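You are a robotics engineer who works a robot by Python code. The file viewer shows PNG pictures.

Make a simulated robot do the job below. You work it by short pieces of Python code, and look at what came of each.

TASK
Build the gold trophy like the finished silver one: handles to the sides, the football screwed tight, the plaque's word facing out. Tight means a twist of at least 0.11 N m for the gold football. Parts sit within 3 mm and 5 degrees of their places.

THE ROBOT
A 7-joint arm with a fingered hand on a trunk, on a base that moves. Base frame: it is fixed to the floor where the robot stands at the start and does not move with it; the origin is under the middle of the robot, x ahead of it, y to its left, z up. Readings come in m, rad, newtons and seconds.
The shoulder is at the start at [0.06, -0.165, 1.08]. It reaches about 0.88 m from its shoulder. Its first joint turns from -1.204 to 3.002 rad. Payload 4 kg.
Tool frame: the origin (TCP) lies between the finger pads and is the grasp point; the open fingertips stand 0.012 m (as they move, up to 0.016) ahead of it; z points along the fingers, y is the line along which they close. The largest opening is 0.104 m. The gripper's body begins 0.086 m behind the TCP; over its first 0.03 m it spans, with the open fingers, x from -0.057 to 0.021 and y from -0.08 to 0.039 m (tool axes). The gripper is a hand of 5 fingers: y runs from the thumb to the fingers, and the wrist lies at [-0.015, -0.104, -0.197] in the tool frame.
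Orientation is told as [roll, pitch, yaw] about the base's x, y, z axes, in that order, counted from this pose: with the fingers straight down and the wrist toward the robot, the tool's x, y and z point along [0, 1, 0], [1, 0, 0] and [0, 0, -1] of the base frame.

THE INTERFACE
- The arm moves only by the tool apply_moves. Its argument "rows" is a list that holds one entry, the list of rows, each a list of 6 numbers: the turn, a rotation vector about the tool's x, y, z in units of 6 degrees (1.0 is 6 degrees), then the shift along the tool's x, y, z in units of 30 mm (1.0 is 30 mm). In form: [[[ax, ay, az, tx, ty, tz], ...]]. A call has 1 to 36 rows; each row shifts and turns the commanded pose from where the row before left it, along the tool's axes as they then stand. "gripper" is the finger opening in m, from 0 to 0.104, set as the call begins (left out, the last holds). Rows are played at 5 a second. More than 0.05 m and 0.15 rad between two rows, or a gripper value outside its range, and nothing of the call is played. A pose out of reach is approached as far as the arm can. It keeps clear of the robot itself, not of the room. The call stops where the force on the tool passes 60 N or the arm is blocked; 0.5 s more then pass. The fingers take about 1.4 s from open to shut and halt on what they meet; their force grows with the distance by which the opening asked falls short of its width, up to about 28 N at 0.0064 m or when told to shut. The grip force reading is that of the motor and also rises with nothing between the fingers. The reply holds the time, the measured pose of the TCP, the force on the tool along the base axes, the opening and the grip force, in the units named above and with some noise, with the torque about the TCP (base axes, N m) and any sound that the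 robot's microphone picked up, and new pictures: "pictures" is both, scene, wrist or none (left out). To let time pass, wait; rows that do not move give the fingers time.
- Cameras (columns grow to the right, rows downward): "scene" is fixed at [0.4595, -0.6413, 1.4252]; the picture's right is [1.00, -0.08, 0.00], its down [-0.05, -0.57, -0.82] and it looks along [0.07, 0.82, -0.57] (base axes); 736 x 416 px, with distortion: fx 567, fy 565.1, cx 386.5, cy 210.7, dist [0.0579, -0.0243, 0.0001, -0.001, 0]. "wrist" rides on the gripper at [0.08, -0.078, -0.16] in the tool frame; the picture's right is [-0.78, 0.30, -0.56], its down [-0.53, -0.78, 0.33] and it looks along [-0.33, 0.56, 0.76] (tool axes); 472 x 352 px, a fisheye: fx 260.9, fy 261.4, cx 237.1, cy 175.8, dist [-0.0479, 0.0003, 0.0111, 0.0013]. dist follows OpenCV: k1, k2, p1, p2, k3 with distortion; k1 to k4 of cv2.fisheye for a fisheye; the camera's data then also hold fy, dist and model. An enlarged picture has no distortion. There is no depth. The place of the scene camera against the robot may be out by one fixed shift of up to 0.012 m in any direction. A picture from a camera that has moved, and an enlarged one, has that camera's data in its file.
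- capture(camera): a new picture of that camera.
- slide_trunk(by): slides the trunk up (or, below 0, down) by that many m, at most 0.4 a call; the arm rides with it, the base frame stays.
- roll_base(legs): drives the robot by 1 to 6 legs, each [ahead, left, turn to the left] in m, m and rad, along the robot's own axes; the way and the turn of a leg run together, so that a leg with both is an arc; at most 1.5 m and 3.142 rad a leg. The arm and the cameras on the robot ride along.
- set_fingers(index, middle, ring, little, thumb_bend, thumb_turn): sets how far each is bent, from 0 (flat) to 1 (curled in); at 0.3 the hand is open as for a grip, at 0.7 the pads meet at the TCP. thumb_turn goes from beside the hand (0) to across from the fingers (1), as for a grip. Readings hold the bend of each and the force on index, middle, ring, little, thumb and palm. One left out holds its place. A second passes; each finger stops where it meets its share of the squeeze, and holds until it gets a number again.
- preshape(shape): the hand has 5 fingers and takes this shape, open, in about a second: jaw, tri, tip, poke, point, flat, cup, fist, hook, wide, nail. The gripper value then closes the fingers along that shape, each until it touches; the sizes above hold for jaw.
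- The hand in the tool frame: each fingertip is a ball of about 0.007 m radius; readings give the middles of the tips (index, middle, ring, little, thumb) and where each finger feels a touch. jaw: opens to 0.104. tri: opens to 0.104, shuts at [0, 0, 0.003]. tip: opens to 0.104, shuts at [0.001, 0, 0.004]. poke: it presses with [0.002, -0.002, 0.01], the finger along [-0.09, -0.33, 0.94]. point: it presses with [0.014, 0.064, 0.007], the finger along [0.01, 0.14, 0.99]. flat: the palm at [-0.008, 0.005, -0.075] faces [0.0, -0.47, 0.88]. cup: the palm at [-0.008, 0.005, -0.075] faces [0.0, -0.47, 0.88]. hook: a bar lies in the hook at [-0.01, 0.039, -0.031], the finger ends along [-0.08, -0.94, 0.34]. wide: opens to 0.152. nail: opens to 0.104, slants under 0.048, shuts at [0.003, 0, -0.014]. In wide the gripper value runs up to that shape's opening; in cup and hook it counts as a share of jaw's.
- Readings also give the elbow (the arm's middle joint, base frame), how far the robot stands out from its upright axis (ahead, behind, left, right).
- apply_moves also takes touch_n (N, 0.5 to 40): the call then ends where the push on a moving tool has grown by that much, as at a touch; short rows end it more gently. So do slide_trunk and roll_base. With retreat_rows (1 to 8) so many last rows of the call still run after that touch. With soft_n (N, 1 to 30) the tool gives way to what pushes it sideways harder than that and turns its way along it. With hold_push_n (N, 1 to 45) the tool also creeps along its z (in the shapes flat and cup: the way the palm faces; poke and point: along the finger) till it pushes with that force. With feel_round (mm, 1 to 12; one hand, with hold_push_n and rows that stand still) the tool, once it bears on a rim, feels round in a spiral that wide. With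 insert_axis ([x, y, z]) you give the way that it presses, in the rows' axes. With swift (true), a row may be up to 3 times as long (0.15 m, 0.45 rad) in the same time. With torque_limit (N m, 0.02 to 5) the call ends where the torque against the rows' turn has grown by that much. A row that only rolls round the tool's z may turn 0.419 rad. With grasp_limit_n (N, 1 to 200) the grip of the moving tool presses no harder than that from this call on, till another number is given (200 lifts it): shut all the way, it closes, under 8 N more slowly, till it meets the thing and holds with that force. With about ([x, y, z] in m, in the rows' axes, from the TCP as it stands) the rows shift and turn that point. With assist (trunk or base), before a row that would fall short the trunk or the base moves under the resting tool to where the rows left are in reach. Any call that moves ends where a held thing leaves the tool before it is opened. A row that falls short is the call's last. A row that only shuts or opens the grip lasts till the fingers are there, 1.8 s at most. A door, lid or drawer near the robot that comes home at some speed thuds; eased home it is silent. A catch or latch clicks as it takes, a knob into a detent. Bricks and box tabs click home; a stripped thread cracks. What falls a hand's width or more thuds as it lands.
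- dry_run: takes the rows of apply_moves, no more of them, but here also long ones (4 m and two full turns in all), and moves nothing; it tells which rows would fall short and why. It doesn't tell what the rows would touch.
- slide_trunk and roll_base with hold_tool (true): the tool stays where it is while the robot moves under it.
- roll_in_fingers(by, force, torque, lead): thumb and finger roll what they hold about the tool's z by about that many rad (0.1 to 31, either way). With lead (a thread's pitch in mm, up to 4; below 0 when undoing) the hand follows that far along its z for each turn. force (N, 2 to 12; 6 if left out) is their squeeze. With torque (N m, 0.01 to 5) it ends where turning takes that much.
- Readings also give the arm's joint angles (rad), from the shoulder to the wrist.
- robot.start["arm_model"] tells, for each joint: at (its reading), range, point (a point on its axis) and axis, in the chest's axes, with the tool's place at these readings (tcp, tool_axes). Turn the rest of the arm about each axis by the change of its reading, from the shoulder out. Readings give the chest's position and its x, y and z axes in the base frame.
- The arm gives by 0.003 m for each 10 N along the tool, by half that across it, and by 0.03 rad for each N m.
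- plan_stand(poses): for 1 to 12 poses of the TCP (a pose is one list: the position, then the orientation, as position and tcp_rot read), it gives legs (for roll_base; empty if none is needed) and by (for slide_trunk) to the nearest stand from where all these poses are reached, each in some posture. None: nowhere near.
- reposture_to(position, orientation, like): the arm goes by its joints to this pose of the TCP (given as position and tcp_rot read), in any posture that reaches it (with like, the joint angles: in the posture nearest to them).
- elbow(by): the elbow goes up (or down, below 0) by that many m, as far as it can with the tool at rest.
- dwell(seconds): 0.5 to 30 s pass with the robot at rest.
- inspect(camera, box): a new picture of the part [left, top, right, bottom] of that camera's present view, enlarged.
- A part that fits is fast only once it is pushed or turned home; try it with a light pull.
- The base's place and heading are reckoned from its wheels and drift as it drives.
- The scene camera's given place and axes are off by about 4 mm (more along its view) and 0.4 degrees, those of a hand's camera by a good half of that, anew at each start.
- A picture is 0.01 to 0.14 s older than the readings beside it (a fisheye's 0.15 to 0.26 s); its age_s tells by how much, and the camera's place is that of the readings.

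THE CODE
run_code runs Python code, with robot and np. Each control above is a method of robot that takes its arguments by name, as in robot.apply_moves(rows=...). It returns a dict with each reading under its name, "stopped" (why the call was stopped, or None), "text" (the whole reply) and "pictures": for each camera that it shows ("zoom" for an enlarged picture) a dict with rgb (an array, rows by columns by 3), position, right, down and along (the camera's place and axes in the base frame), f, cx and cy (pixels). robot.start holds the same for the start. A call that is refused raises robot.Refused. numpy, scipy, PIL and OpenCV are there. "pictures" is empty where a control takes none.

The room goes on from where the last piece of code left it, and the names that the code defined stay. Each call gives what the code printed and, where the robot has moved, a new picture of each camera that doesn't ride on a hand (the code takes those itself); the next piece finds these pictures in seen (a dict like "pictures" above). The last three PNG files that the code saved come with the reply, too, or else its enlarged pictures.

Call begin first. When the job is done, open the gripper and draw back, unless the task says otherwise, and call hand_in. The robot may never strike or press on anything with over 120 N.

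Request:
begin()

```text
The code runs in /workdir/runs/start0.
clock: 0.0
position: [0.2424, 0.1994, 1.0151]
tcp_rot: [0.0, 0.002, 0.0]
wrist_force: [-0.2, -0.4, 0.4]
wrist_torque: [0.0, -0.04, 0.01]
opening: 0.1032
gripper_force: 0.1
shape: jaw
bend: [0.3, 0.3, 0.3, 0.3, 0.3, 0.97]
finger forces: [0.0, 0.0, 0.1, 0.1, 0.0, 0.1]
fingertips: [[0.0062, 0.0584, 0.0026], [-0.0113, 0.0591, 0.0042], [-0.0277, 0.0592, 0.0006], [-0.0426, 0.0571, -0.0183], [0.0008, -0.0593, 0.002]]
joint angles: [2.264, -0.215, -1.401, 2.037, 1.684, -1.693, 2.262]
elbow: [0.3095, -0.075, 1.2942]
trunk travel left (down, up): [-0.575, 0.335]
robot x, y, heading: [-0.0012, 0.003, -0.0]
stands out: [0.394, 0.24, 0.24, 0.24]
chest position: [0.0016, 0.0008, 1.0803]
chest axes: [[1.0, 0.0, -0.0016], [0.0, 1.0, 0.0], [0.0016, 0.0, 1.0]]
at 0 s; pictures: scene
```

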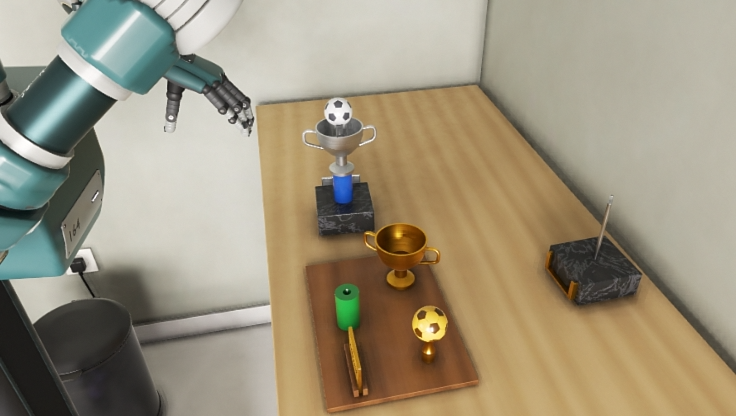

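```python
from PIL import Image
print(robot.start.keys())
print(robot.start['arm_model'])
print({k:v for k,v in robot.start['pictures']['scene'].items() if k!='rgb'})
def save(p,name):
    Image.fromarray(np.asarray(p['rgb']).astype(np.uint8)).save(name)
r=robot.inspect(camera='scene',box=[285,85,405,245]); save(r['pictures']['zoom'],'a.png')
print({k:v for k,v in r['pictures']['zoom'].items() if k!='rgb'}, r['pictures']['zoom']['rgb'].shape)
r=robot.inspect(camera='scene',box=[295,210,495,416]); save(r['pictures']['zoom'],'b.png')
r=robot.inspect(camera='scene',box=[530,180,660,320]); save(r['pictures']['zoom'],'c.png')
```

```text
dict_keys(['stopped', 'text', 'clock', 'position', 'tcp_rot', 'wrist_force', 'wrist_torque', 'opening', 'gripper_force', 'shape', 'bend', 'finger forces', 'fingertips', 'joint angles', 'elbow', 'trunk travel left (down, up)', 'robot x, y, heading', 'stands out', 'chest position', 'chest axes', 'pictures', 'arm_model'])
{'at': [2.26387, -0.21415, -1.40063, 2.03732, 1.68424, -1.69297, 2.26247], 'range': [[-1.15192, 2.96706], [-0.40143, 2.56563], [-2.56563, 2.56563], [0.03491, 2.51327], [-2.86234, 2.86234], [-2.00713, 2.00713], [-3.00197, 3.00197]], 'point': [[0.0583, -0.0949, 0.0], [0.0583, -0.1649, 0.0], [0.1348, -0.1433, 0.0638], [0.3081, -0.0734, 0.2126], [0.2599, 0.0173, 0.1946], [0.1341, 0.1837, 0.1326], [0.1673, 0.1837, 0.0887]], 'axis': [[0.0, -1.0, 0.0], [0.6401, 0.0, -0.7683], [0.7507, 0.2125, 0.6255], [-0.6032, -0.1654, 0.7802], [-0.5782, 0.7645, -0.2849], [0.6141, 0.6377, 0.4649], [0.6036, 0.0, -0.7973]], 'slides': [False, False, False, False, False, False, False], 'tcp': [0.239, 0.1987, -0.0644], 'tool_axes': [[0.0001, 1.0, 0.0001], [1.0, -0.0001, 0.0022], [0.0022, 0.0001, -1.0]]}
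{'position': array([ 0.4595, -0.6413,  1.4252]), 'right': array([ 0.9967, -0.081 ,  0.    ]), 'down': array([-0.0465, -0.5728, -0.8184]), 'along': array([ 0.0663,  0.8157, -0.5747]), 'f': 567.0, 'cx': 386.5, 'cy': 210.7, 'fy': 565.1, 'dist': array([ 0.0579, -0.0243,  0.0001, -0.001 ,  0.    ]), 'model': 'radial', 'age_s': 0.127}
{'position': array([ 0.4595, -0.6413,  1.4252]), 'right': array([ 0.9967, -0.081 ,  0.    ]), 'down': array([-0.0465, -0.5728, -0.8184]), 'along': array([ 0.0663,  0.8157, -0.5747]), 'f': 1472.1, 'cx': 475.3, 'cy': 326.5, 'age_s': 0.127} (416, 736, 3)
at 0 s; pictures: a.png, b.png, c.png
```

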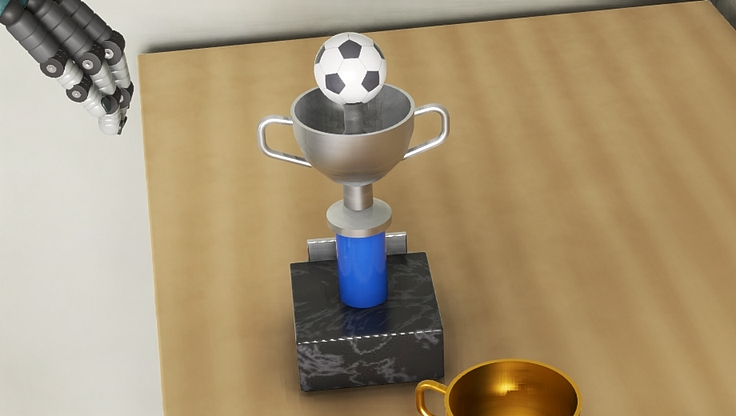

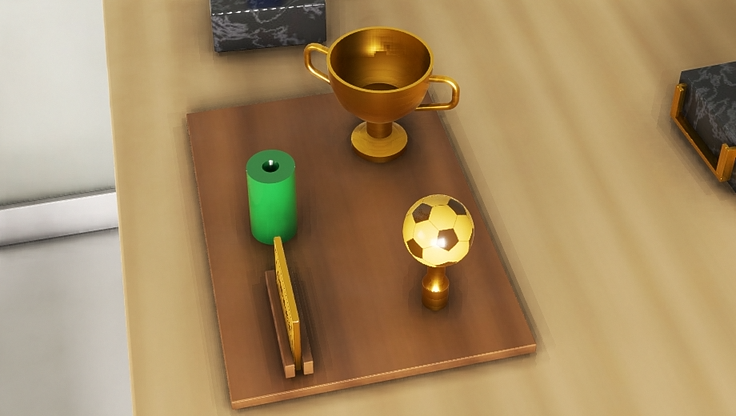

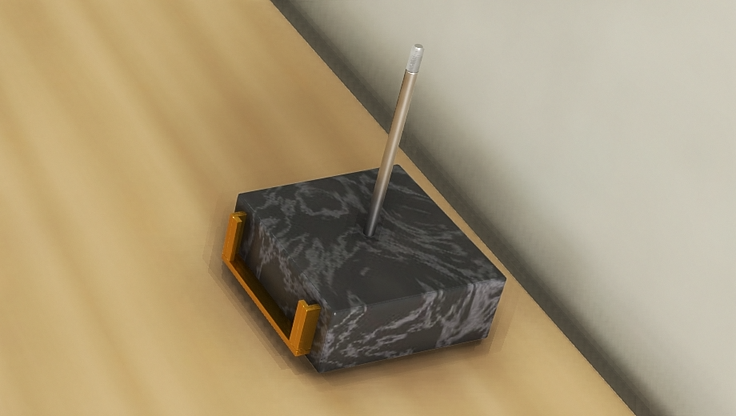

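```python
import cv2
from scipy.spatial.transform import Rotation as Rot
np.set_printoptions(precision=4,suppress=True,linewidth=160)
R0=np.array([[0,1,0],[1,0,0],[0,0,-1.]]).T
def rpy2R(rpy): return Rot.from_euler('xyz',rpy).as_matrix()@R0
def R2rpy(R): return Rot.from_matrix(R@R0.T).as_euler('xyz')
Z={}
def zoom(box,name,cam='scene'):
    r=robot.inspect(camera=cam,box=box); p=r['pictures']['zoom']; Z[name]=p; save(p,name+'.png'); return p
zoom([310,275,400,405],'a')
zoom([385,290,475,375],'b')
r=robot.capture(camera='wrist'); save(r['pictures']['wrist'],'w.png')
print({k:v for k,v in r['pictures']['wrist'].items() if k!='rgb'})
print(r.keys())
```

```text
{'position': array([0.1637, 0.2776, 1.1745]), 'right': array([ 0.2956, -0.776 ,  0.5572]), 'down': array([-0.7773, -0.5345, -0.3319]), 'along': array([ 0.5553, -0.3349, -0.7612]), 'f': 260.9, 'cx': 237.1, 'cy': 175.8, 'fy': 261.4, 'dist': array([-0.0479,  0.0003,  0.0111,  0.0013]), 'model': 'fisheye', 'age_s': 0.249}
dict_keys(['stopped', 'text', 'taken', 'pictures'])
at 0 s; pictures: a.png, b.png, w.png
```

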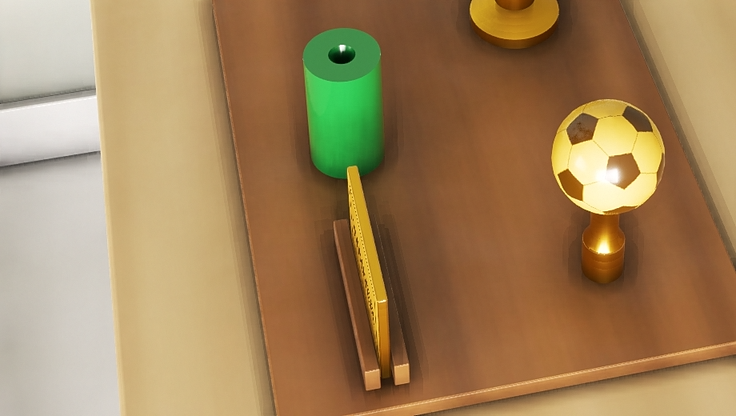

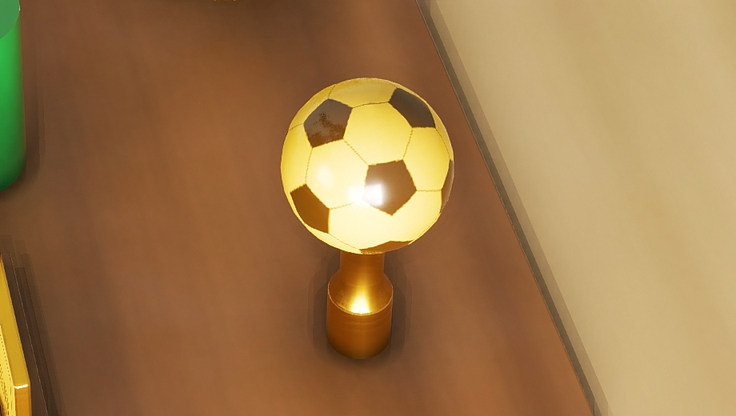

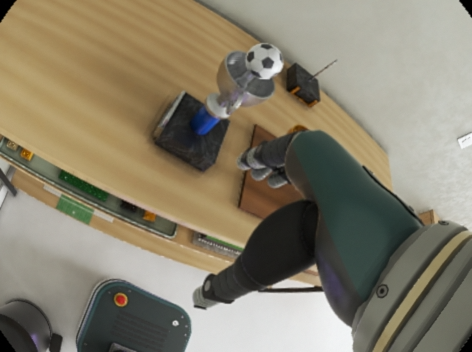

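```python
def camR(p): return np.array([p['right'],p['down'],p['along']],float)
def ray(p,uv):
    uv=np.array(uv,float).reshape(-1,1,2)
    K=np.array([[p['f'],0,p['cx']],[0,p.get('fy',p['f']),p['cy']],[0,0,1.]])
    m=p.get('model')
    if m=='fisheye': n=cv2.fisheye.undistortPoints(uv,K,np.array(p['dist'],float))
    elif m=='radial': n=cv2.undistortPoints(uv,K,np.array(p['dist'],float))
    else: n=cv2.undistortPoints(uv,K,None)
    n=n.reshape(-1,2); d=np.c_[n,np.ones(len(n))]@camR(p)
    d/=np.linalg.norm(d,axis=1)[:,None]
    return np.array(p['position'],float),(d[0] if len(d)==1 else d)
def proj(p,X):
    X=np.array(X,float).reshape(-1,3); c=(X-p['position'])@camR(p).T
    K=np.array([[p['f'],0,p['cx']],[0,p.get('fy',p['f']),p['cy']],[0,0,1.]])
    m=p.get('model'); z=np.zeros(3)
    if m=='fisheye': u,_=cv2.fisheye.projectPoints(c.reshape(-1,1,3),z,z,K,np.array(p['dist'],float))
    elif m=='radial': u,_=cv2.projectPoints(c,z,z,K,np.array(p['dist'],float))
    else: u,_=cv2.projectPoints(c,z,z,K,None)
    u=u.reshape(-1,2); return u[0] if len(u)==1 else u
def onz(p,uv,z):
    o,d=ray(p,uv); d=np.atleast_2d(d); X=o+d*((z-o[2])/d[:,2])[:,None]
    return X[0] if len(X)==1 else X
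def tri(obs):
    A=np.zeros((3,3));b=np.zeros(3);rs=[]
    for p,uv in obs:
        o,d=ray(p,uv);M=np.eye(3)-np.outer(d,d);A+=M;b+=M@o;rs.append((o,M))
    X=np.linalg.solve(A,b)
    return X,np.array([np.linalg.norm(M@(X-o)) for o,M in rs])
S0=robot.start['pictures']['scene']; W0=r['pictures']['wrist']
print('ball',tri([(S0,(338,110.5)),(W0,(265,60))]))
print('rod tip',tri([(S0,(612,195)),(W0,(336,60))]))
print('tray corner',tri([(S0,(306,265)),(W0,(238,207))]))
zoom([130,20,350,200],'w1','wrist')
zoom([270,40,350,120],'w2','wrist')
zoom([360,210,450,300],'a');
```

```text
ball (array([0.4486, 0.229 , 1.0182]), array([0.0021, 0.0021]))
rod tip (array([0.8443, 0.0272, 0.9596]), array([0.0036, 0.0036]))
tray corner (array([0.3816, 0.0916, 0.8035]), array([0.0028, 0.0028]))
at 0 s; pictures: w1.png, w2.png, a.png
```

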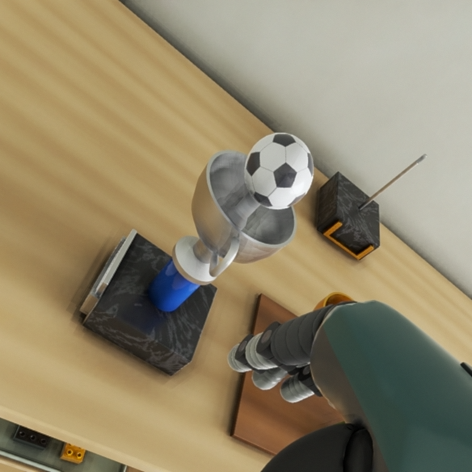

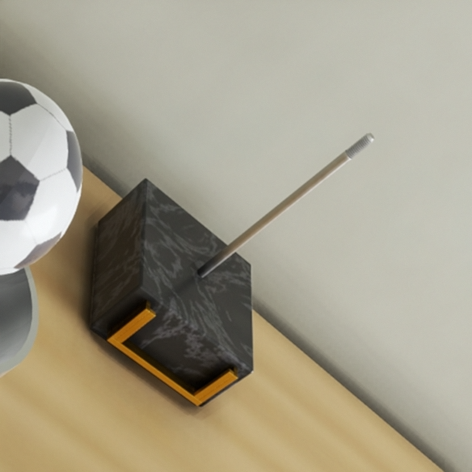

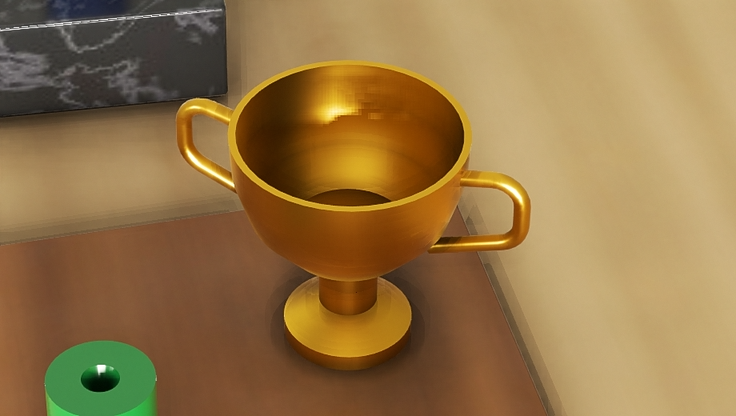

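```python
c=zoom([530,180,660,320],'c')
w2=Z['w2']
pairs={'tip':((419,45),(372,136)),'rodbase':((371,236),(201,274)),'TL':((238,195),(146,178)),'TR':((397,164),(251,264)),'BL':((330,312),(253,372))}
print(tri([(c,(419,45)),(w2,(372,136))]))
print(tri([(c,(371,236)),(w2,(201,274))]))
print('far left top (wall side +y)',tri([(c,(397,164)),(w2,(146,178))]))
print('wall side -y',tri([(c,(507,280)),(w2,(251,264))]))
print('front -y',tri([(c,(330,312)),(w2,(253,372))]))
print('rail -y top',tri([(c,(312,306)),(w2,(234,371))]))
print('rail +y top',tri([(c,(238,214)),(w2,(151,309))]))
for n,uv,z in [('tray',(306,265),.81),('tray',(328,409),.81),('tray',(479,380),.81),('col bottom',(348,322),.81),('ball foot',(429,357),.81),('cup foot',(400,281),.81),('plaque near',(360,397),.81),('table edge',(257,104),.8),('table edge',(279,415),.8),('corner',(478,85),.8),('wall',(735,380),.8)]:
    print(n,onz(S0,uv,z))
```

```text
(array([0.8427, 0.0236, 0.9642]), array([0.0015, 0.0015]))
(array([0.8444, 0.0227, 0.8428]), array([0.0011, 0.0011]))
far left top (wall side +y) (array([0.8825, 0.0819, 0.8433]), array([0.0014, 0.0014]))
wall side -y (array([ 0.9021, -0.0162,  0.8424]), array([0.0005, 0.0005]))
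front -y (array([ 0.801 , -0.0337,  0.843 ]), array([0.0011, 0.0011]))
rail -y top (array([ 0.7964, -0.0232,  0.8377]), array([0.0013, 0.0013]))
rail +y top (array([0.7805, 0.0498, 0.8392]), array([0.002, 0.002]))
tray [0.3848 0.086  0.81  ]
tray [ 0.4224 -0.1944  0.81  ]
tray [ 0.6205 -0.1662  0.81  ]
col bottom [ 0.4509 -0.0485  0.81  ]
ball foot [ 0.5603 -0.123   0.81  ]
cup foot [0.5361 0.0341 0.81  ]
plaque near [ 0.4631 -0.1801  0.81  ]
table edge [0.2348 0.7572 0.8   ]
table edge [ 0.3605 -0.1905  0.8   ]
corner [0.836  0.8362 0.8   ]
wall [ 0.9609 -0.1821  0.8   ]
at 0 s; pictures: c.png
```

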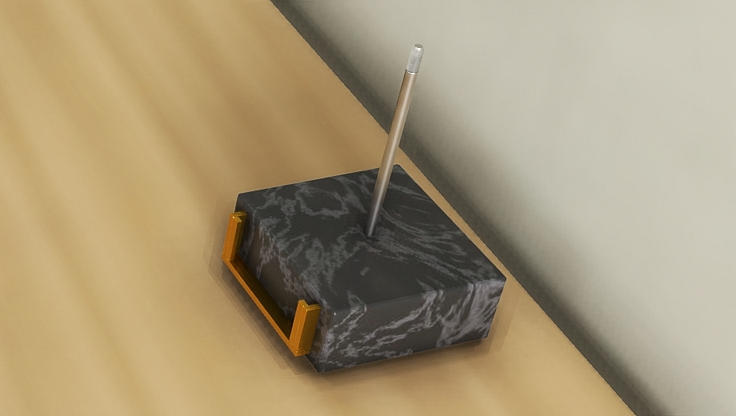

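```python
zoom([0,130,260,352],'w1','wrist')
zoom([0,150,290,416],'a')
poses=[[0.843,0.023,1.06,0,0,0.17],[0.843,0.023,0.89,0,0,0.17],[0.79,0.013,0.85,0,-0.3,0.17],[0.45,-0.05,0.86,0,0,0],[0.536,0.034,0.88,0,0,-0.3],[0.56,-0.123,0.88,0,0,0],[0.455,-0.145,0.84,0,-0.3,0.13]]
r=robot.plan_stand(poses=poses); print(r['text'])
```

```text
legs: [[0.075, 0.075, 0.0], [0.0, 0.0, 0.524]]
by: 0.2
at 0 s; pictures: scene, w1.png, a.png
```

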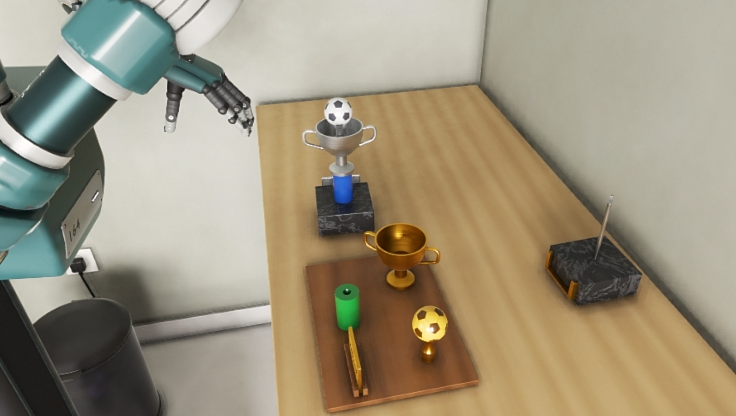

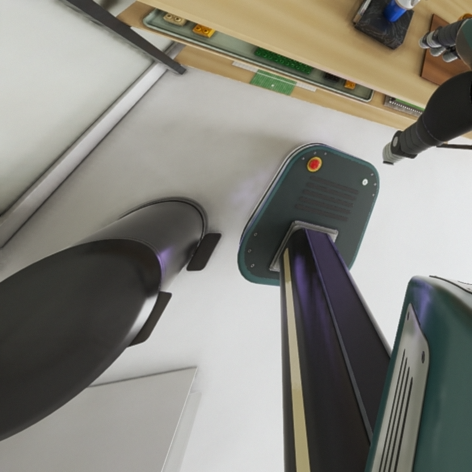

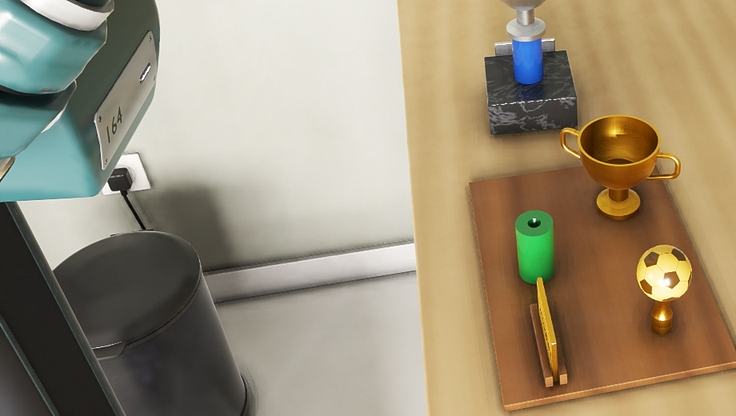

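```python
from scipy.optimize import least_squares
AM=robot.start['arm_model']
q0=np.array(AM['at']);rng_=np.array(AM['range']);PT=np.array(AM['point']);AX=np.array(AM['axis']);AX/=np.linalg.norm(AX,axis=1)[:,None]
T0R=np.array(AM['tool_axes']).T;T0p=np.array(AM['tcp'])
def fk(q):
    R=np.eye(3);t=np.zeros(3);pts=[]
    for i in range(7):
        pts.append(R@PT[i]+t)
        Ri=Rot.from_rotvec(AX[i]*(q[i]-q0[i])).as_matrix()
        t=t+R@(PT[i]-Ri@PT[i]);R=R@Ri
    return R@T0p+t,R@T0R,np.array(pts)
def Rz(a): return Rot.from_euler('z',a).as_matrix()
def ik(p,R,stand,zc,qi=None,n=6):
    x,y,h=stand;Rc=Rz(h);pc=np.array([x,y,zc]);pl=Rc.T@(np.array(p)-pc);Rl=Rc.T@R
    mid=rng_.mean(1);half=(rng_[:,1]-rng_[:,0])/2
    def f(q):
        pp,RR,_=fk(q);return np.r_[(pp-pl)*100,Rot.from_matrix(RR@Rl.T).as_rotvec()*20,0.2*((q-mid)/half)**3]
    best=None;rs=np.random.RandomState(0)
    for k in range(n):
        qs=(q0 if qi is None else qi) if k==0 else mid+half*rs.uniform(-.7,.7,7)
        s=least_squares(f,np.clip(qs,rng_[:,0]+1e-3,rng_[:,1]-1e-3),bounds=(rng_[:,0],rng_[:,1]),max_nfev=60)
        if best is None or s.cost<best.cost-1e-4:best=s
    q=best.x;return q,np.linalg.norm(best.fun[:3])/100,fk(q)[2]@Rc.T+pc
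for stand,zc in [((0,0,0.75),1.23),((0.0,0.03,0.9),1.25)]:
    print(stand,zc)
    for P in poses:
        q,e,pts=ik(P[:3],rpy2R(P[3:]),stand,zc,n=2);print(P,q.round(2),round(e,4),'elbow',pts[3].round(2))
# shelf edge / base outline
w1=Z['w1']
for uv in [(310,143),(345,150),(377,168),(378,195),(240,260),(285,160)]:
    print(uv,[onz(w1,uv,z).round(3) for z in (0.15,0.25)])
for uv in [(178,62),(440,150),(272,92)]:
    print('shelf',uv,[onz(w1,uv,z).round(3) for z in (0.2,0.3,0.4,0.5)])
```

```text
(0, 0, 0.75) 1.23
[0.843, 0.023, 1.06, 0, 0, 0.17] [ 1.42  1.12 -1.22  1.04  1.1  -1.15  0.52] 0.0 elbow [ 0.48 -0.19  1.21]
[0.843, 0.023, 0.89, 0, 0, 0.17] [ 0.83  0.92 -0.59  0.92  0.77 -0.97  0.45] 0.0 elbow [ 0.46 -0.16  1.1 ]
[0.79, 0.013, 0.85, 0, -0.3, 0.17] [ 0.22  0.85 -0.12  1.39  0.27 -0.8   0.76] 0.0 elbow [ 0.38 -0.22  1.02]
[0.45, -0.05, 0.86, 0, 0, 0] [ 0.25  1.64 -1.12  2.46  0.2  -1.26  2.1 ] 0.0 elbow [ 0.39 -0.33  1.24]
[0.536, 0.034, 0.88, 0, 0, -0.3] [ 0.84  1.3  -1.29  2.18  0.57 -1.6   2.01] 0.0 elbow [ 0.44 -0.26  1.16]
[0.56, -0.123, 0.88, 0, 0, 0] [ 0.58  1.85 -1.34  2.18  0.42 -0.8   1.84] 0.0 elbow [ 0.35 -0.35  1.3 ]
[0.455, -0.145, 0.84, 0, -0.3, 0.13] [ 0.16  1.74 -1.57  2.35 -0.62 -1.27  2.54] 0.0 elbow [ 0.38 -0.33  1.27]
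(0.0, 0.03, 0.9) 1.25
[0.843, 0.023, 1.06, 0, 0, 0.17] [ 1.13  1.4  -0.99  1.14  1.15 -1.09  0.5 ] 0.0 elbow [ 0.47 -0.18  1.23]
[0.843, 0.023, 0.89, 0, 0, 0.17] [ 0.9   1.29 -1.19  0.99  1.2  -0.68  0.62] 0.0 elbow [ 0.47 -0.15  1.19]
[0.79, 0.013, 0.85, 0, -0.3, 0.17] [ 0.03  0.58  0.54  1.4   0.28 -0.81  0.24] 0.0 elbow [ 0.33 -0.13  0.97]
[0.45, -0.05, 0.86, 0, 0, 0] [ 0.42  1.81 -1.59  2.43 -0.03 -1.11  2.39] 0.0 elbow [ 0.41 -0.26  1.31]
[0.536, 0.034, 0.88, 0, 0, -0.3] [ 0.24  1.57 -0.89  2.23  0.54 -1.39  2.18] 0.0 elbow [ 0.44 -0.23  1.24]
[0.56, -0.123, 0.88, 0, 0, 0] [-0.46  0.26  1.01  2.13  0.44 -1.38  0.22] 0.0 elbow [ 0.17 -0.2   0.95]
[0.455, -0.145, 0.84, 0, -0.3, 0.13] [-0.83 -0.18  0.96  2.24  0.67 -0.63 -0.12] 0.0 elbow [-0.02 -0.19  1.01]
(310, 143) [array([0.189, 0.153, 0.15 ]), array([0.187, 0.165, 0.25 ])]
(345, 150) [array([0.214, 0.001, 0.15 ]), array([0.209, 0.028, 0.25 ])]
(377, 168) [array([ 0.195, -0.182,  0.15 ]), array([ 0.192, -0.137,  0.25 ])]
(378, 195) [array([ 0.097, -0.236,  0.15 ]), array([ 0.103, -0.186,  0.25 ])]
(240, 260) [array([-0.177,  0.157,  0.15 ]), array([-0.144,  0.169,  0.25 ])]
(285, 160) [array([0.106, 0.203, 0.15 ]), array([0.111, 0.21 , 0.25 ])]
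shelf (178, 62) [array([0.265, 0.674, 0.2  ]), array([0.255, 0.634, 0.3  ]), array([0.245, 0.593, 0.4  ]), array([0.234, 0.552, 0.5  ])]
shelf (440, 150) [array([ 0.388, -0.492,  0.2  ]), array([ 0.365, -0.413,  0.3  ]), array([ 0.342, -0.334,  0.4  ]), array([ 0.319, -0.255,  0.5  ])]
shelf (272, 92) [array([0.301, 0.388, 0.2  ]), array([0.287, 0.376, 0.3  ]), array([0.273, 0.365, 0.4  ]), array([0.259, 0.354, 0.5  ])]
at 0 s; pictures: none, as the robot has not moved
```

```python
r=robot.slide_trunk(by=0.15); print(r['stopped'])
r=robot.roll_base(legs=[[0,0,0.75]]); print(r['text'])
L=r
ps=[]
for i in range(4):
    r=robot.dwell(seconds=0.5); ps.append(np.r_[r['position'],r['tcp_rot'],r['robot x, y, heading'],r['wrist_force'],r['wrist_torque']])
print(np.array(ps))
```

```text
None
clock: 4.7
position: [0.038, 0.3114, 1.1643]
tcp_rot: [-0.001, 0.001, 0.761]
wrist_force: [-0.2, 0.0, -0.6]
wrist_torque: [0.0, 0.01, 0.04]
opening: 0.1032
gripper_force: 0.0
shape: jaw
bend: [0.3, 0.3, 0.3, 0.3, 0.3, 0.97]
finger forces: [0.1, 0.0, 0.0, 0.1, 0.0, 0.0]
fingertips: [[0.0062, 0.0584, 0.0026], [-0.0113, 0.0591, 0.0042], [-0.0277, 0.0592, 0.0006], [-0.0426, 0.0571, -0.0183], [0.0008, -0.0593, 0.002]]
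joint angles: [2.265, -0.215, -1.4, 2.037, 1.686, -1.693, 2.262]
elbow: [0.2756, 0.1586, 1.4417]
trunk travel left (down, up): [-0.725, 0.185]
robot x, y, heading: [-0.0, 0.0031, 0.759]
stands out: [0.393, 0.24, 0.24, 0.24]
chest position: [0.0013, 0.0019, 1.2289]
chest axes: [[0.7239, 0.6899, -0.0016], [-0.6899, 0.7239, -0.0002], [0.001, 0.0013, 1.0]]
[[ 0.0384  0.3112  1.1644  0.001   0.001   0.761  -0.      0.0031  0.759   0.8     0.1     0.1     0.      0.      0.01  ]
 [ 0.0383  0.3112  1.1644  0.001   0.001   0.761  -0.      0.0031  0.759  -0.1    -0.1    -0.2     0.     -0.02    0.    ]
 [ 0.0383  0.3112  1.1644  0.001   0.001   0.761  -0.      0.0031  0.759   0.      0.4    -0.4    -0.02    0.02   -0.02  ]
 [ 0.0383  0.3112  1.1645  0.001   0.001   0.761  -0.      0.0031  0.759  -0.1    -0.2    -0.8    -0.03    0.      0.    ]]
at 7 s; pictures: scene
```

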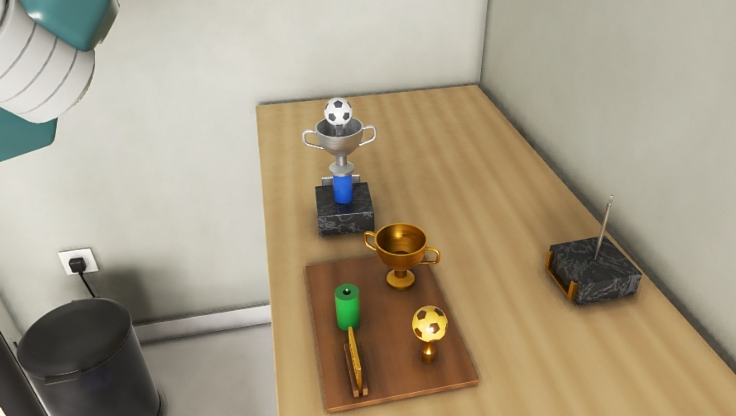

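```python
L=r
def pose(r=None):
    r=L if r is None else r
    return np.array(r['position'],float),rpy2R(r['tcp_rot'])
def mkrows(p0,Ra,p1,Rb,step=0.03,astep=0.1,nmin=1):
    p0=np.array(p0,float);p1=np.array(p1,float)
    rv=Rot.from_matrix(Ra.T@Rb).as_rotvec()
    n=max(nmin,int(np.ceil(np.linalg.norm(p1-p0)/step-1e-9)),int(np.ceil(np.linalg.norm(rv)/astep-1e-9)))
    rows=[];R=Ra.copy();dR=Rot.from_rotvec(rv/n).as_matrix()
    for i in range(n):
        rows.append(list(np.r_[np.degrees(rv/n)/6,R.T@((p1-p0)/n)/0.03]));R=R@dR
    return [[float(v) for v in x] for x in rows]
def brief(r):
    print('pos',np.array(r['position']),'rot',np.array(r['tcp_rot']),'F',r['wrist_force'],'T',r['wrist_torque'],'open',r['opening'],'grip',r['gripper_force'],'ff',r['finger forces'],'stop',r['stopped'], {k:r[k] for k in r if 'sound' in k or 'heard' in k})
def play(rows,quiet=False,**kw):
    global L
    for i in range(0,len(rows),36):
        L=robot.apply_moves(rows=[rows[i:i+36]],**kw)
        if L['stopped']: break
    if not quiet or L['stopped']: brief(L)
    return L
def goto(p=None,R=None,step=0.03,astep=0.1,hold=0,quiet=False,**kw):
    p0,Ra=pose()
    if p is None:p=p0
    if R is None:R=Ra
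    R=np.array(R,float)
    if R.shape==(3,):R=rpy2R(R)
    return play(mkrows(p0,Ra,p,R,step,astep)+[[0.]*6]*hold,quiet,**kw)
def dry(*way):
    p0,Ra=pose();rows=[]
    for p,R in way:
        R=np.array(R,float)
        if R.shape==(3,):R=rpy2R(R)
        rows+=mkrows(p0,Ra,p,R,0.1,0.3);p0,Ra=np.array(p,float),R
    r=robot.dry_run(rows=[rows]);print(r['text']);return r
def wcap(name):
    r=robot.capture(camera='wrist');p=r['pictures']['wrist'];p['tcp']=pose();Z[name]=p
    Image.fromarray(np.asarray(p['rgb']).astype(np.uint8)).resize((944,704),Image.LANCZOS).save(name+'.png');return p
dry(([0.30,0.10,1.17],[0,0,0.3]),([0.45,-0.10,1.05],[0,0,0]))
```

```text
would fall short: row 3, 4, 5, 6, 7 (row 3: joint 4 at its end (1 is at the shoulder); short by 0.047 m and 0.052 rad; the last pose is in reach with the trunk moved by -0.15 m; with assist the robot looks for a place from which the rows are in reach)
fingertips at the last pose, as now bent (base frame): [[0.507, -0.095, 1.048], [0.508, -0.112, 1.047], [0.508, -0.129, 1.051], [0.506, -0.144, 1.07], [0.39, -0.101, 1.049]]
at 7 s; pictures: scene
```

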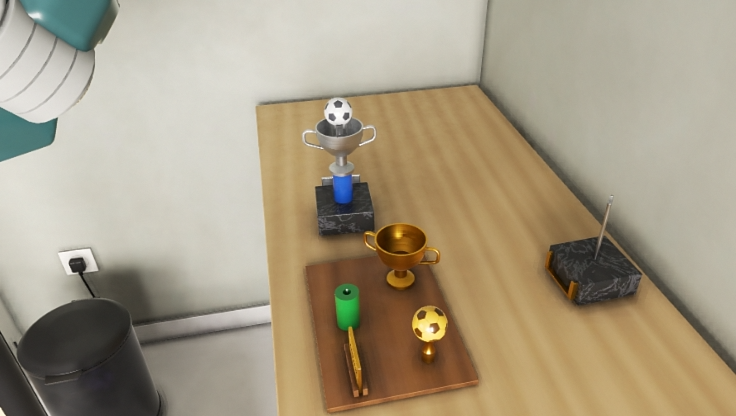

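```python
way=[([0.33,0.30,1.17],[0,0,0.5]),([0.55,0.12,1.15],[0,0,0.2]),([0.56,-0.10,1.05],[0,0,0])]
r=dry(*way)
if 'would fall short' not in r['text']:
    for p,R in way:
        goto(p,R,step=0.04)
        if L['stopped']:break
    print(L['joint angles'],L['elbow'],L['chest position'])
    robot.dwell(seconds=0.5)
    wcap('v1')
```

```text
every row is in reach
fingertips at the last pose, as now bent (base frame): [[0.617, -0.095, 1.049], [0.618, -0.112, 1.048], [0.618, -0.129, 1.052], [0.616, -0.144, 1.071], [0.5, -0.101, 1.05]]
pos [0.3293 0.2988 1.1715] rot [0.002 0.    0.501] F [0.6, 0.4, -0.2] T [-0.01, -0.03, 0.0] open 0.1036 grip 0.1 ff [0.0, 0.1, 0.0, 0.1, 0.0, 0.0] stop None {}
pos [0.5506 0.12   1.1512] rot [0.    0.002 0.204] F [0.1, -0.2, -1.0] T [0.06, -0.02, 0.02] open 0.1036 grip 0.2 ff [0.0, 0.0, 0.0, 0.0, 0.1, 0.1] stop None {}
pos [ 0.5602 -0.1018  1.0499] rot [-0.001 -0.005 -0.006] F [0.0, -0.4, -0.5] T [-0.01, -0.01, 0.01] open 0.1036 grip 0.1 ff [0.1, 0.0, 0.0, 0.0, 0.1, 0.1] stop None {}
[2.239, 2.028, -1.962, 2.334, 0.939, -1.597, 1.005] [0.302, -0.3703, 1.1369] [0.0034, -0.0024, 1.2266]
at 15 s; pictures: scene, v1.png
```

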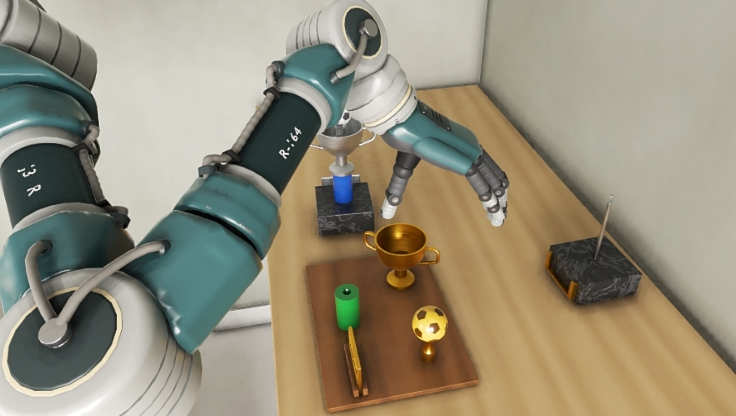

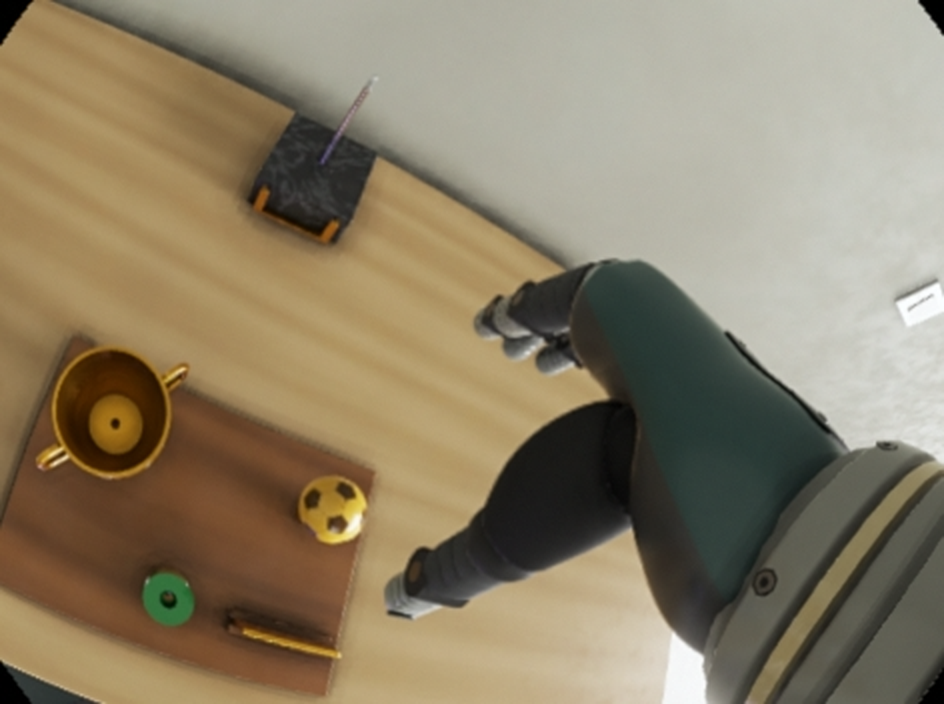

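```python
def wz(X,h,name,cam='wrist'):
    p=robot.capture(camera=cam)['pictures'][cam]
    u,v=proj(p,X);H,W=p['rgb'].shape[:2]
    b=[max(0,u-h),max(0,v-h),min(W,u+h),min(H,v+h)]
    r=robot.inspect(camera=cam,box=[int(round(x)) for x in b]);z=r['pictures']['zoom'];z['tcp']=pose();Z[name]=z
    return z
def sheet(names,out,sc=1.0,marks=None):
    ims=[]
    for n in names:
        a=np.asarray(Z[n]['rgb']).astype(np.uint8).copy()
        if sc!=1:a=cv2.resize(a,None,fx=sc,fy=sc,interpolation=cv2.INTER_CUBIC)
        if marks is not None:
            for X in marks:
                if ((np.array(X)-Z[n]['position'])@Z[n]['along'])<=0: continue
                u=(proj(Z[n],X)+0.5)*sc-0.5
                if np.all(np.abs(u)<1e4): cv2.circle(a,(int(round(u[0]*16)),int(round(u[1]*16))),20,(255,0,0),-1,cv2.LINE_AA,4)
        ims.append(a)
    H=max(a.shape[0] for a in ims)
    Image.fromarray(np.hstack([np.pad(a,((0,H-a.shape[0]),(0,0),(0,0))) for a in ims])).save(out+'.png')
wz([0.536,0.034,0.87],45,'cup1');wz([0.451,-0.049,0.86],30,'col1');wz([0.56,-0.123,0.87],30,'ball1');wz([0.457,-0.145,0.83],40,'pl1');wz([0.83,0.02,0.88],55,'base1')
sheet(['cup1','col1'],'a');sheet(['ball1','pl1'],'b');sheet(['base1'],'c',2)
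for n in ['cup1','col1','base1']:print({k:v for k,v in Z[n].items() if k not in('rgb','tcp')},Z[n]['rgb'].shape)
```

```text
{'position': array([ 0.4817, -0.0215,  1.2093]), 'right': array([ 0.2902, -0.7776,  0.5577]), 'down': array([-0.7761, -0.5322, -0.3384]), 'along': array([ 0.56  , -0.3346, -0.7579]), 'f': 688.9, 'cx': 842.2, 'cy': 102.2, 'age_s': 0.232} (472, 472, 3)
{'position': array([ 0.4817, -0.0215,  1.2093]), 'right': array([ 0.2902, -0.7776,  0.5577]), 'down': array([-0.7761, -0.5322, -0.3384]), 'along': array([ 0.56  , -0.3346, -0.7579]), 'f': 961.8, 'cx': 959.2, 'cy': -389.7, 'age_s': 0.232} (472, 472, 3)
{'position': array([ 0.4817, -0.0215,  1.2093]), 'right': array([ 0.2902, -0.7776,  0.5577]), 'down': array([-0.7761, -0.5322, -0.3384]), 'along': array([ 0.56  , -0.3346, -0.7579]), 'f': 795.5, 'cx': 484.7, 'cy': 612.9, 'age_s': 0.232} (472, 472, 3)
at 15 s; pictures: a.png, b.png, c.png
```

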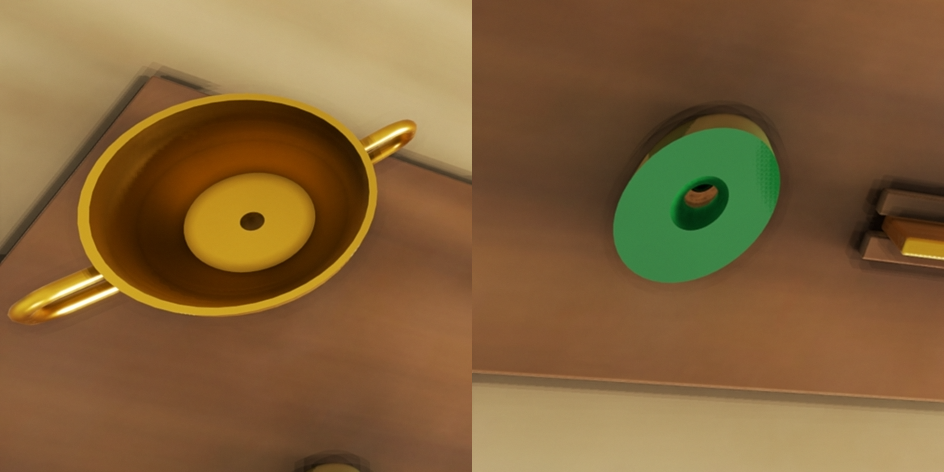

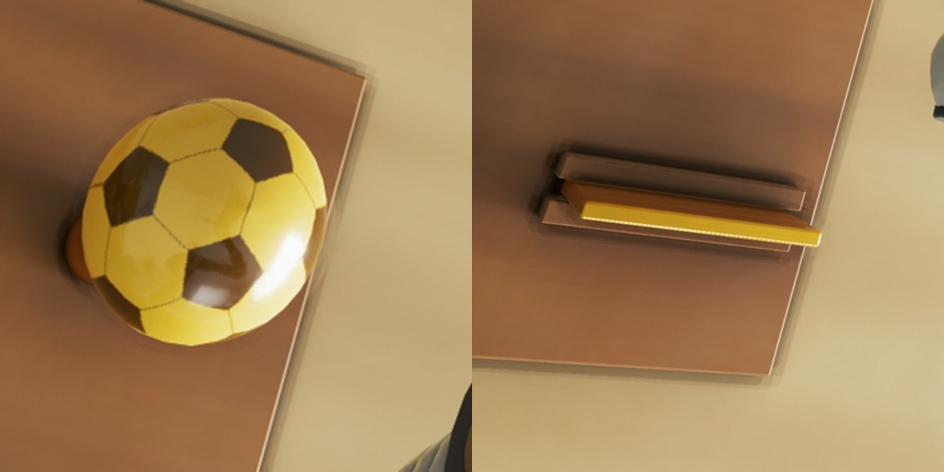

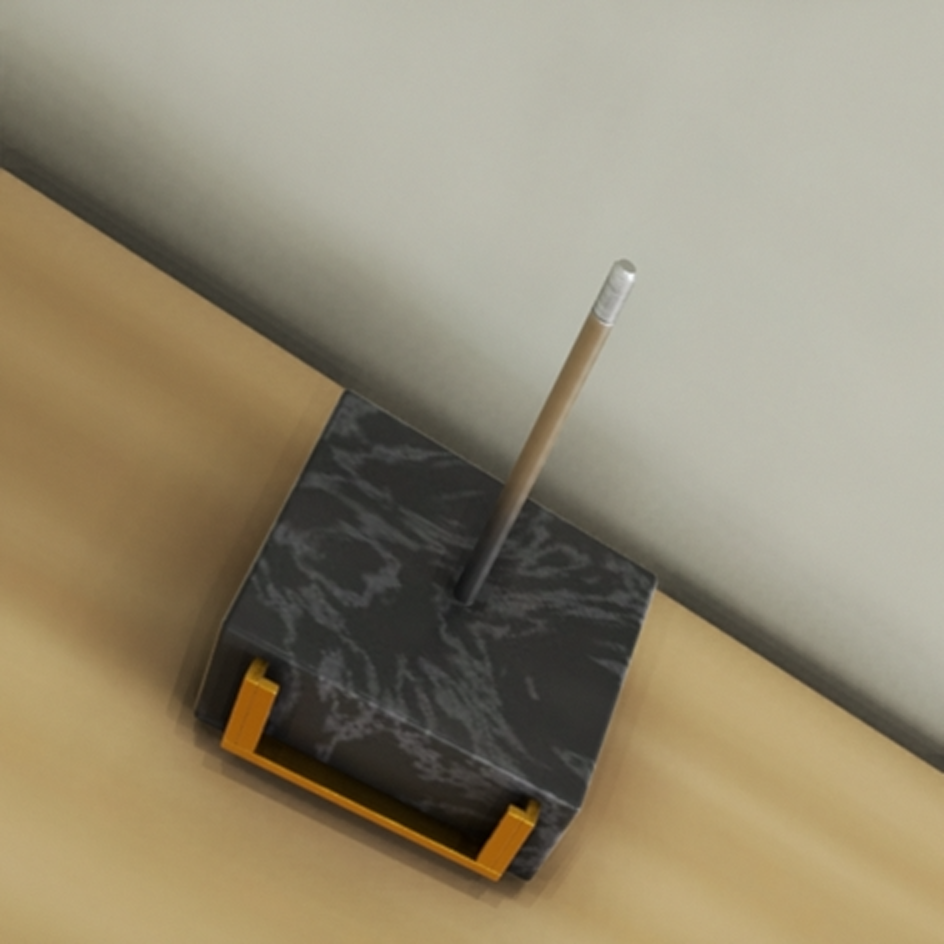

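```python
def settle(t=0.5):
    global L
    L=robot.dwell(seconds=t);return L
way=[([0.72,-0.08,0.96],[0,0,0.17])]
r=dry(*way)
if 'would fall short' not in r['text']:
    goto(*way[0]);settle();brief(L)
    print(L['joint angles'],L['elbow'],L['chest position'])
    wcap('v2')
    wz([0.83,0.02,0.89],80,'base2');wz([0.79,0.013,0.825],42,'hold2');wz([0.843,0.023,0.955],20,'tip2')
    sheet(['base2'],'a',2);sheet(['hold2','tip2'],'b',1.5)
```

```text
every row is in reach
fingertips at the last pose, as now bent (base frame): [[0.774, -0.063, 0.957], [0.778, -0.08, 0.956], [0.781, -0.096, 0.96], [0.781, -0.111, 0.979], [0.66, -0.089, 0.958]]
pos [ 0.7188 -0.0796  0.9594] rot [-0.005  0.003  0.171] F [-0.1, 0.0, 0.3] T [-0.01, -0.02, -0.01] open 0.1036 grip 0.0 ff [0.0, 0.0, 0.0, 0.0, 0.0, 0.1] stop None {}
pos [ 0.7189 -0.0795  0.9592] rot [-0.005  0.001  0.169] F [0.1, 0.1, -0.8] T [0.0, 0.0, -0.01] open 0.1036 grip 0.0 ff [0.0, 0.0, 0.0, 0.0, 0.0, 0.0] stop None {}
[2.135, 1.66, -2.307, 1.71, 1.009, -0.932, 0.864] [0.3869, -0.3261, 1.216] [0.0047, -0.0026, 1.2342]
at 17 s; pictures: scene, v2.png, a.png, b.png
```

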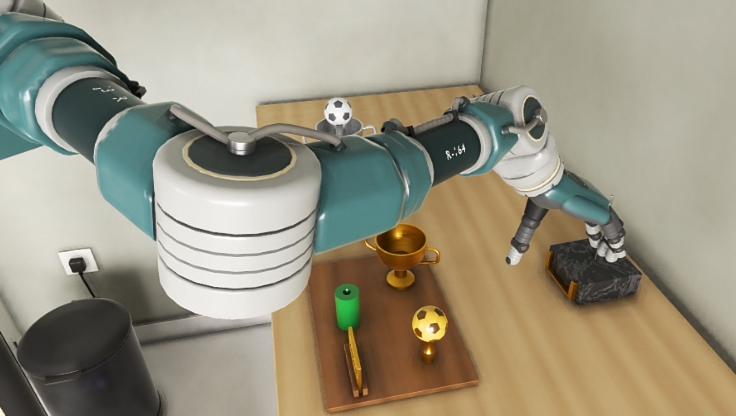

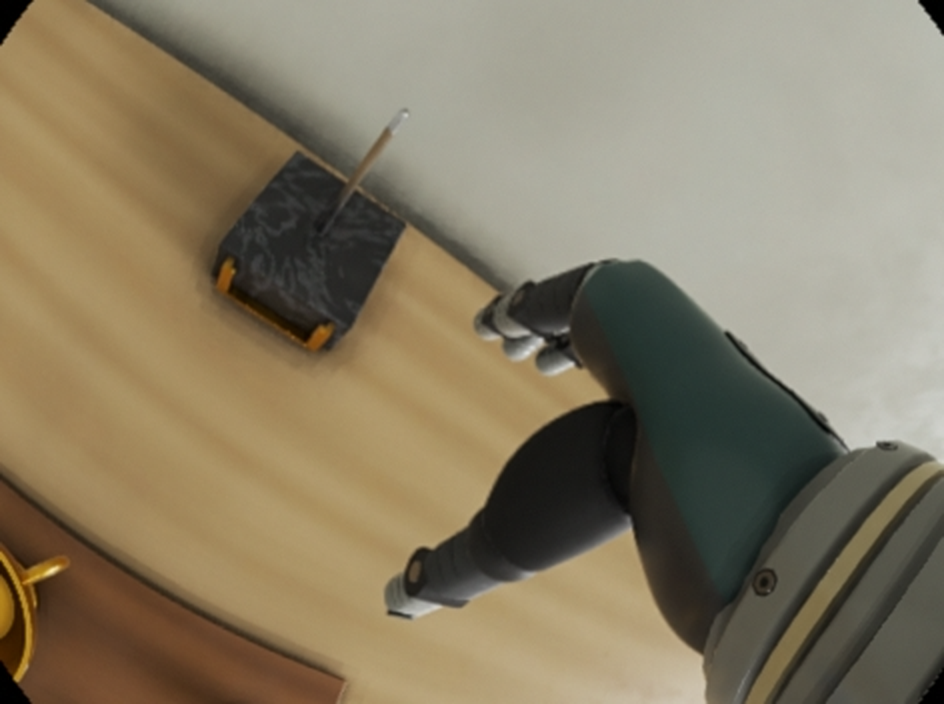

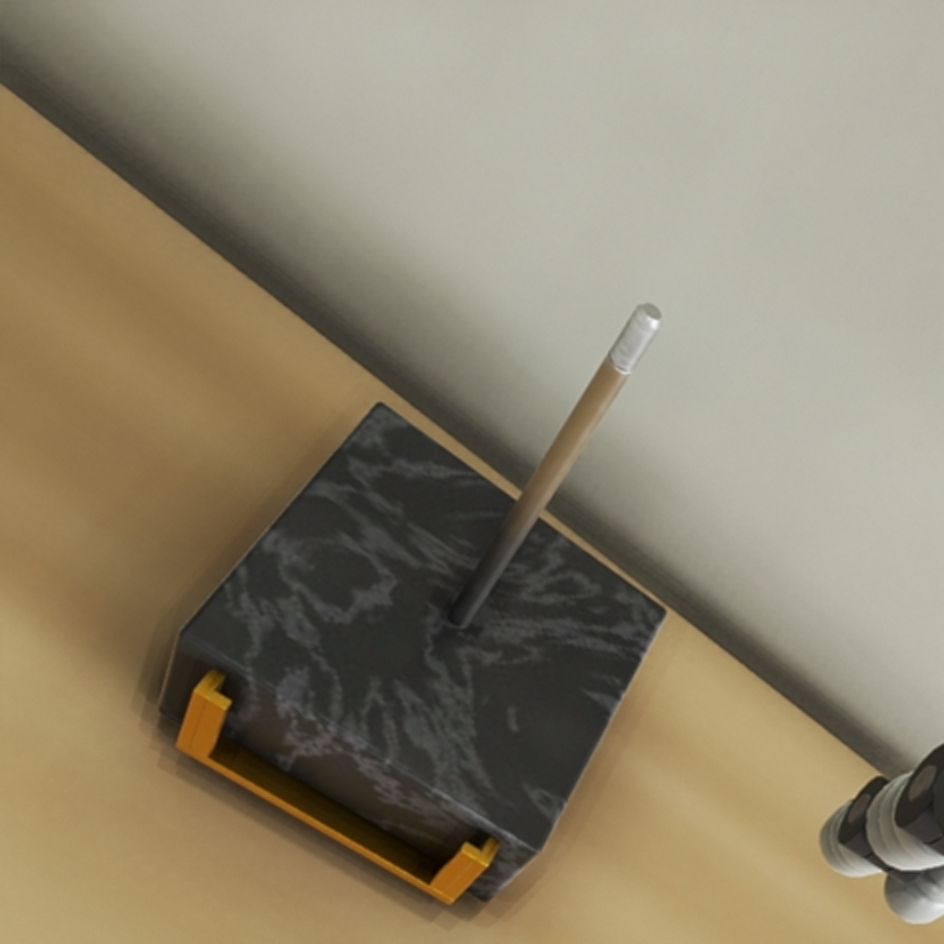

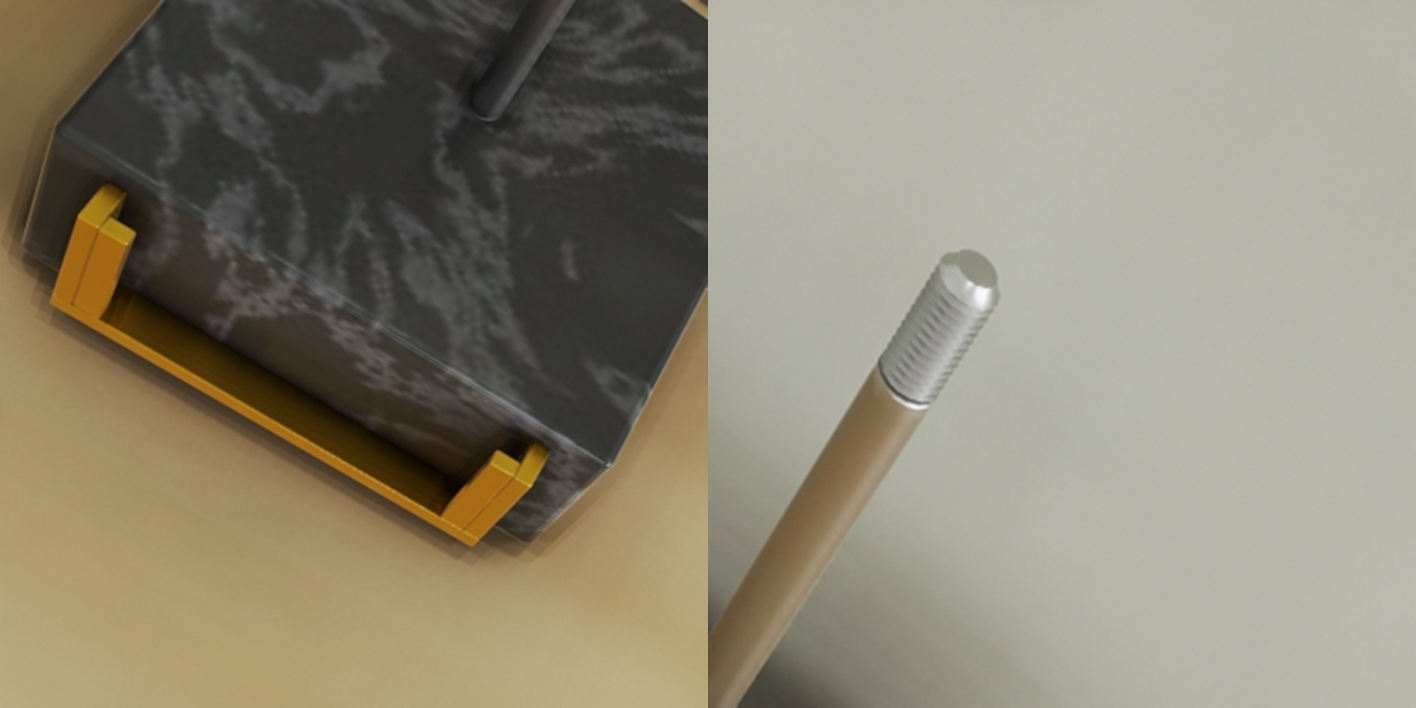

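```python
views={'3':([0.81,-0.10,1.0],[0,0,0.17]),'4':([0.73,0.05,1.0],[0,0,-0.6]),'5':([0.72,-0.09,0.97],[0,0,0.9])}
r=dry(views['3'],([0.73,-0.05,1.02],[0,0,0]),views['4'],views['5'])
if 'would fall short' not in r['text']:
    for k in '345':
        if k=='4': goto([0.73,-0.05,1.02],[0,0,0],quiet=True)
        goto(*views[k],quiet=True);settle();brief(L)
        wz([0.83,0.02,0.885],78,'base'+k);wz([0.79,0.013,0.825],42,'hold'+k);wz([0.843,0.023,0.955],20,'tip'+k)
        sheet(['base'+k],'b'+k,2)
```

```text
every row is in reach
fingertips at the last pose, as now bent (base frame): [[0.75, -0.04, 0.968], [0.764, -0.05, 0.966], [0.778, -0.06, 0.97], [0.788, -0.071, 0.989], [0.683, -0.135, 0.968]]
pos [ 0.8072 -0.099   0.9999] rot [0.004 0.003 0.169] F [-0.5, -0.1, 0.2] T [0.0, 0.0, -0.01] open 0.1036 grip 0.0 ff [0.0, 0.0, 0.1, 0.0, 0.0, 0.1] stop None {}
pos [0.731  0.0523 1.0003] rot [ 0.     0.    -0.602] F [0.1, 0.5, -0.3] T [-0.02, 0.01, -0.04] open 0.1036 grip 0.0 ff [0.1, 0.1, 0.1, 0.0, 0.1, 0.0] stop None {}
pos [ 0.7219 -0.0909  0.9693] rot [0.003 0.006 0.899] F [0.3, -0.5, -0.1] T [-0.01, 0.0, 0.02] open 0.1036 grip 0.1 ff [0.1, 0.0, 0.0, 0.1, 0.1, 0.0] stop None {}
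at 29 s; pictures: scene, b3.png, b4.png, b5.png
```

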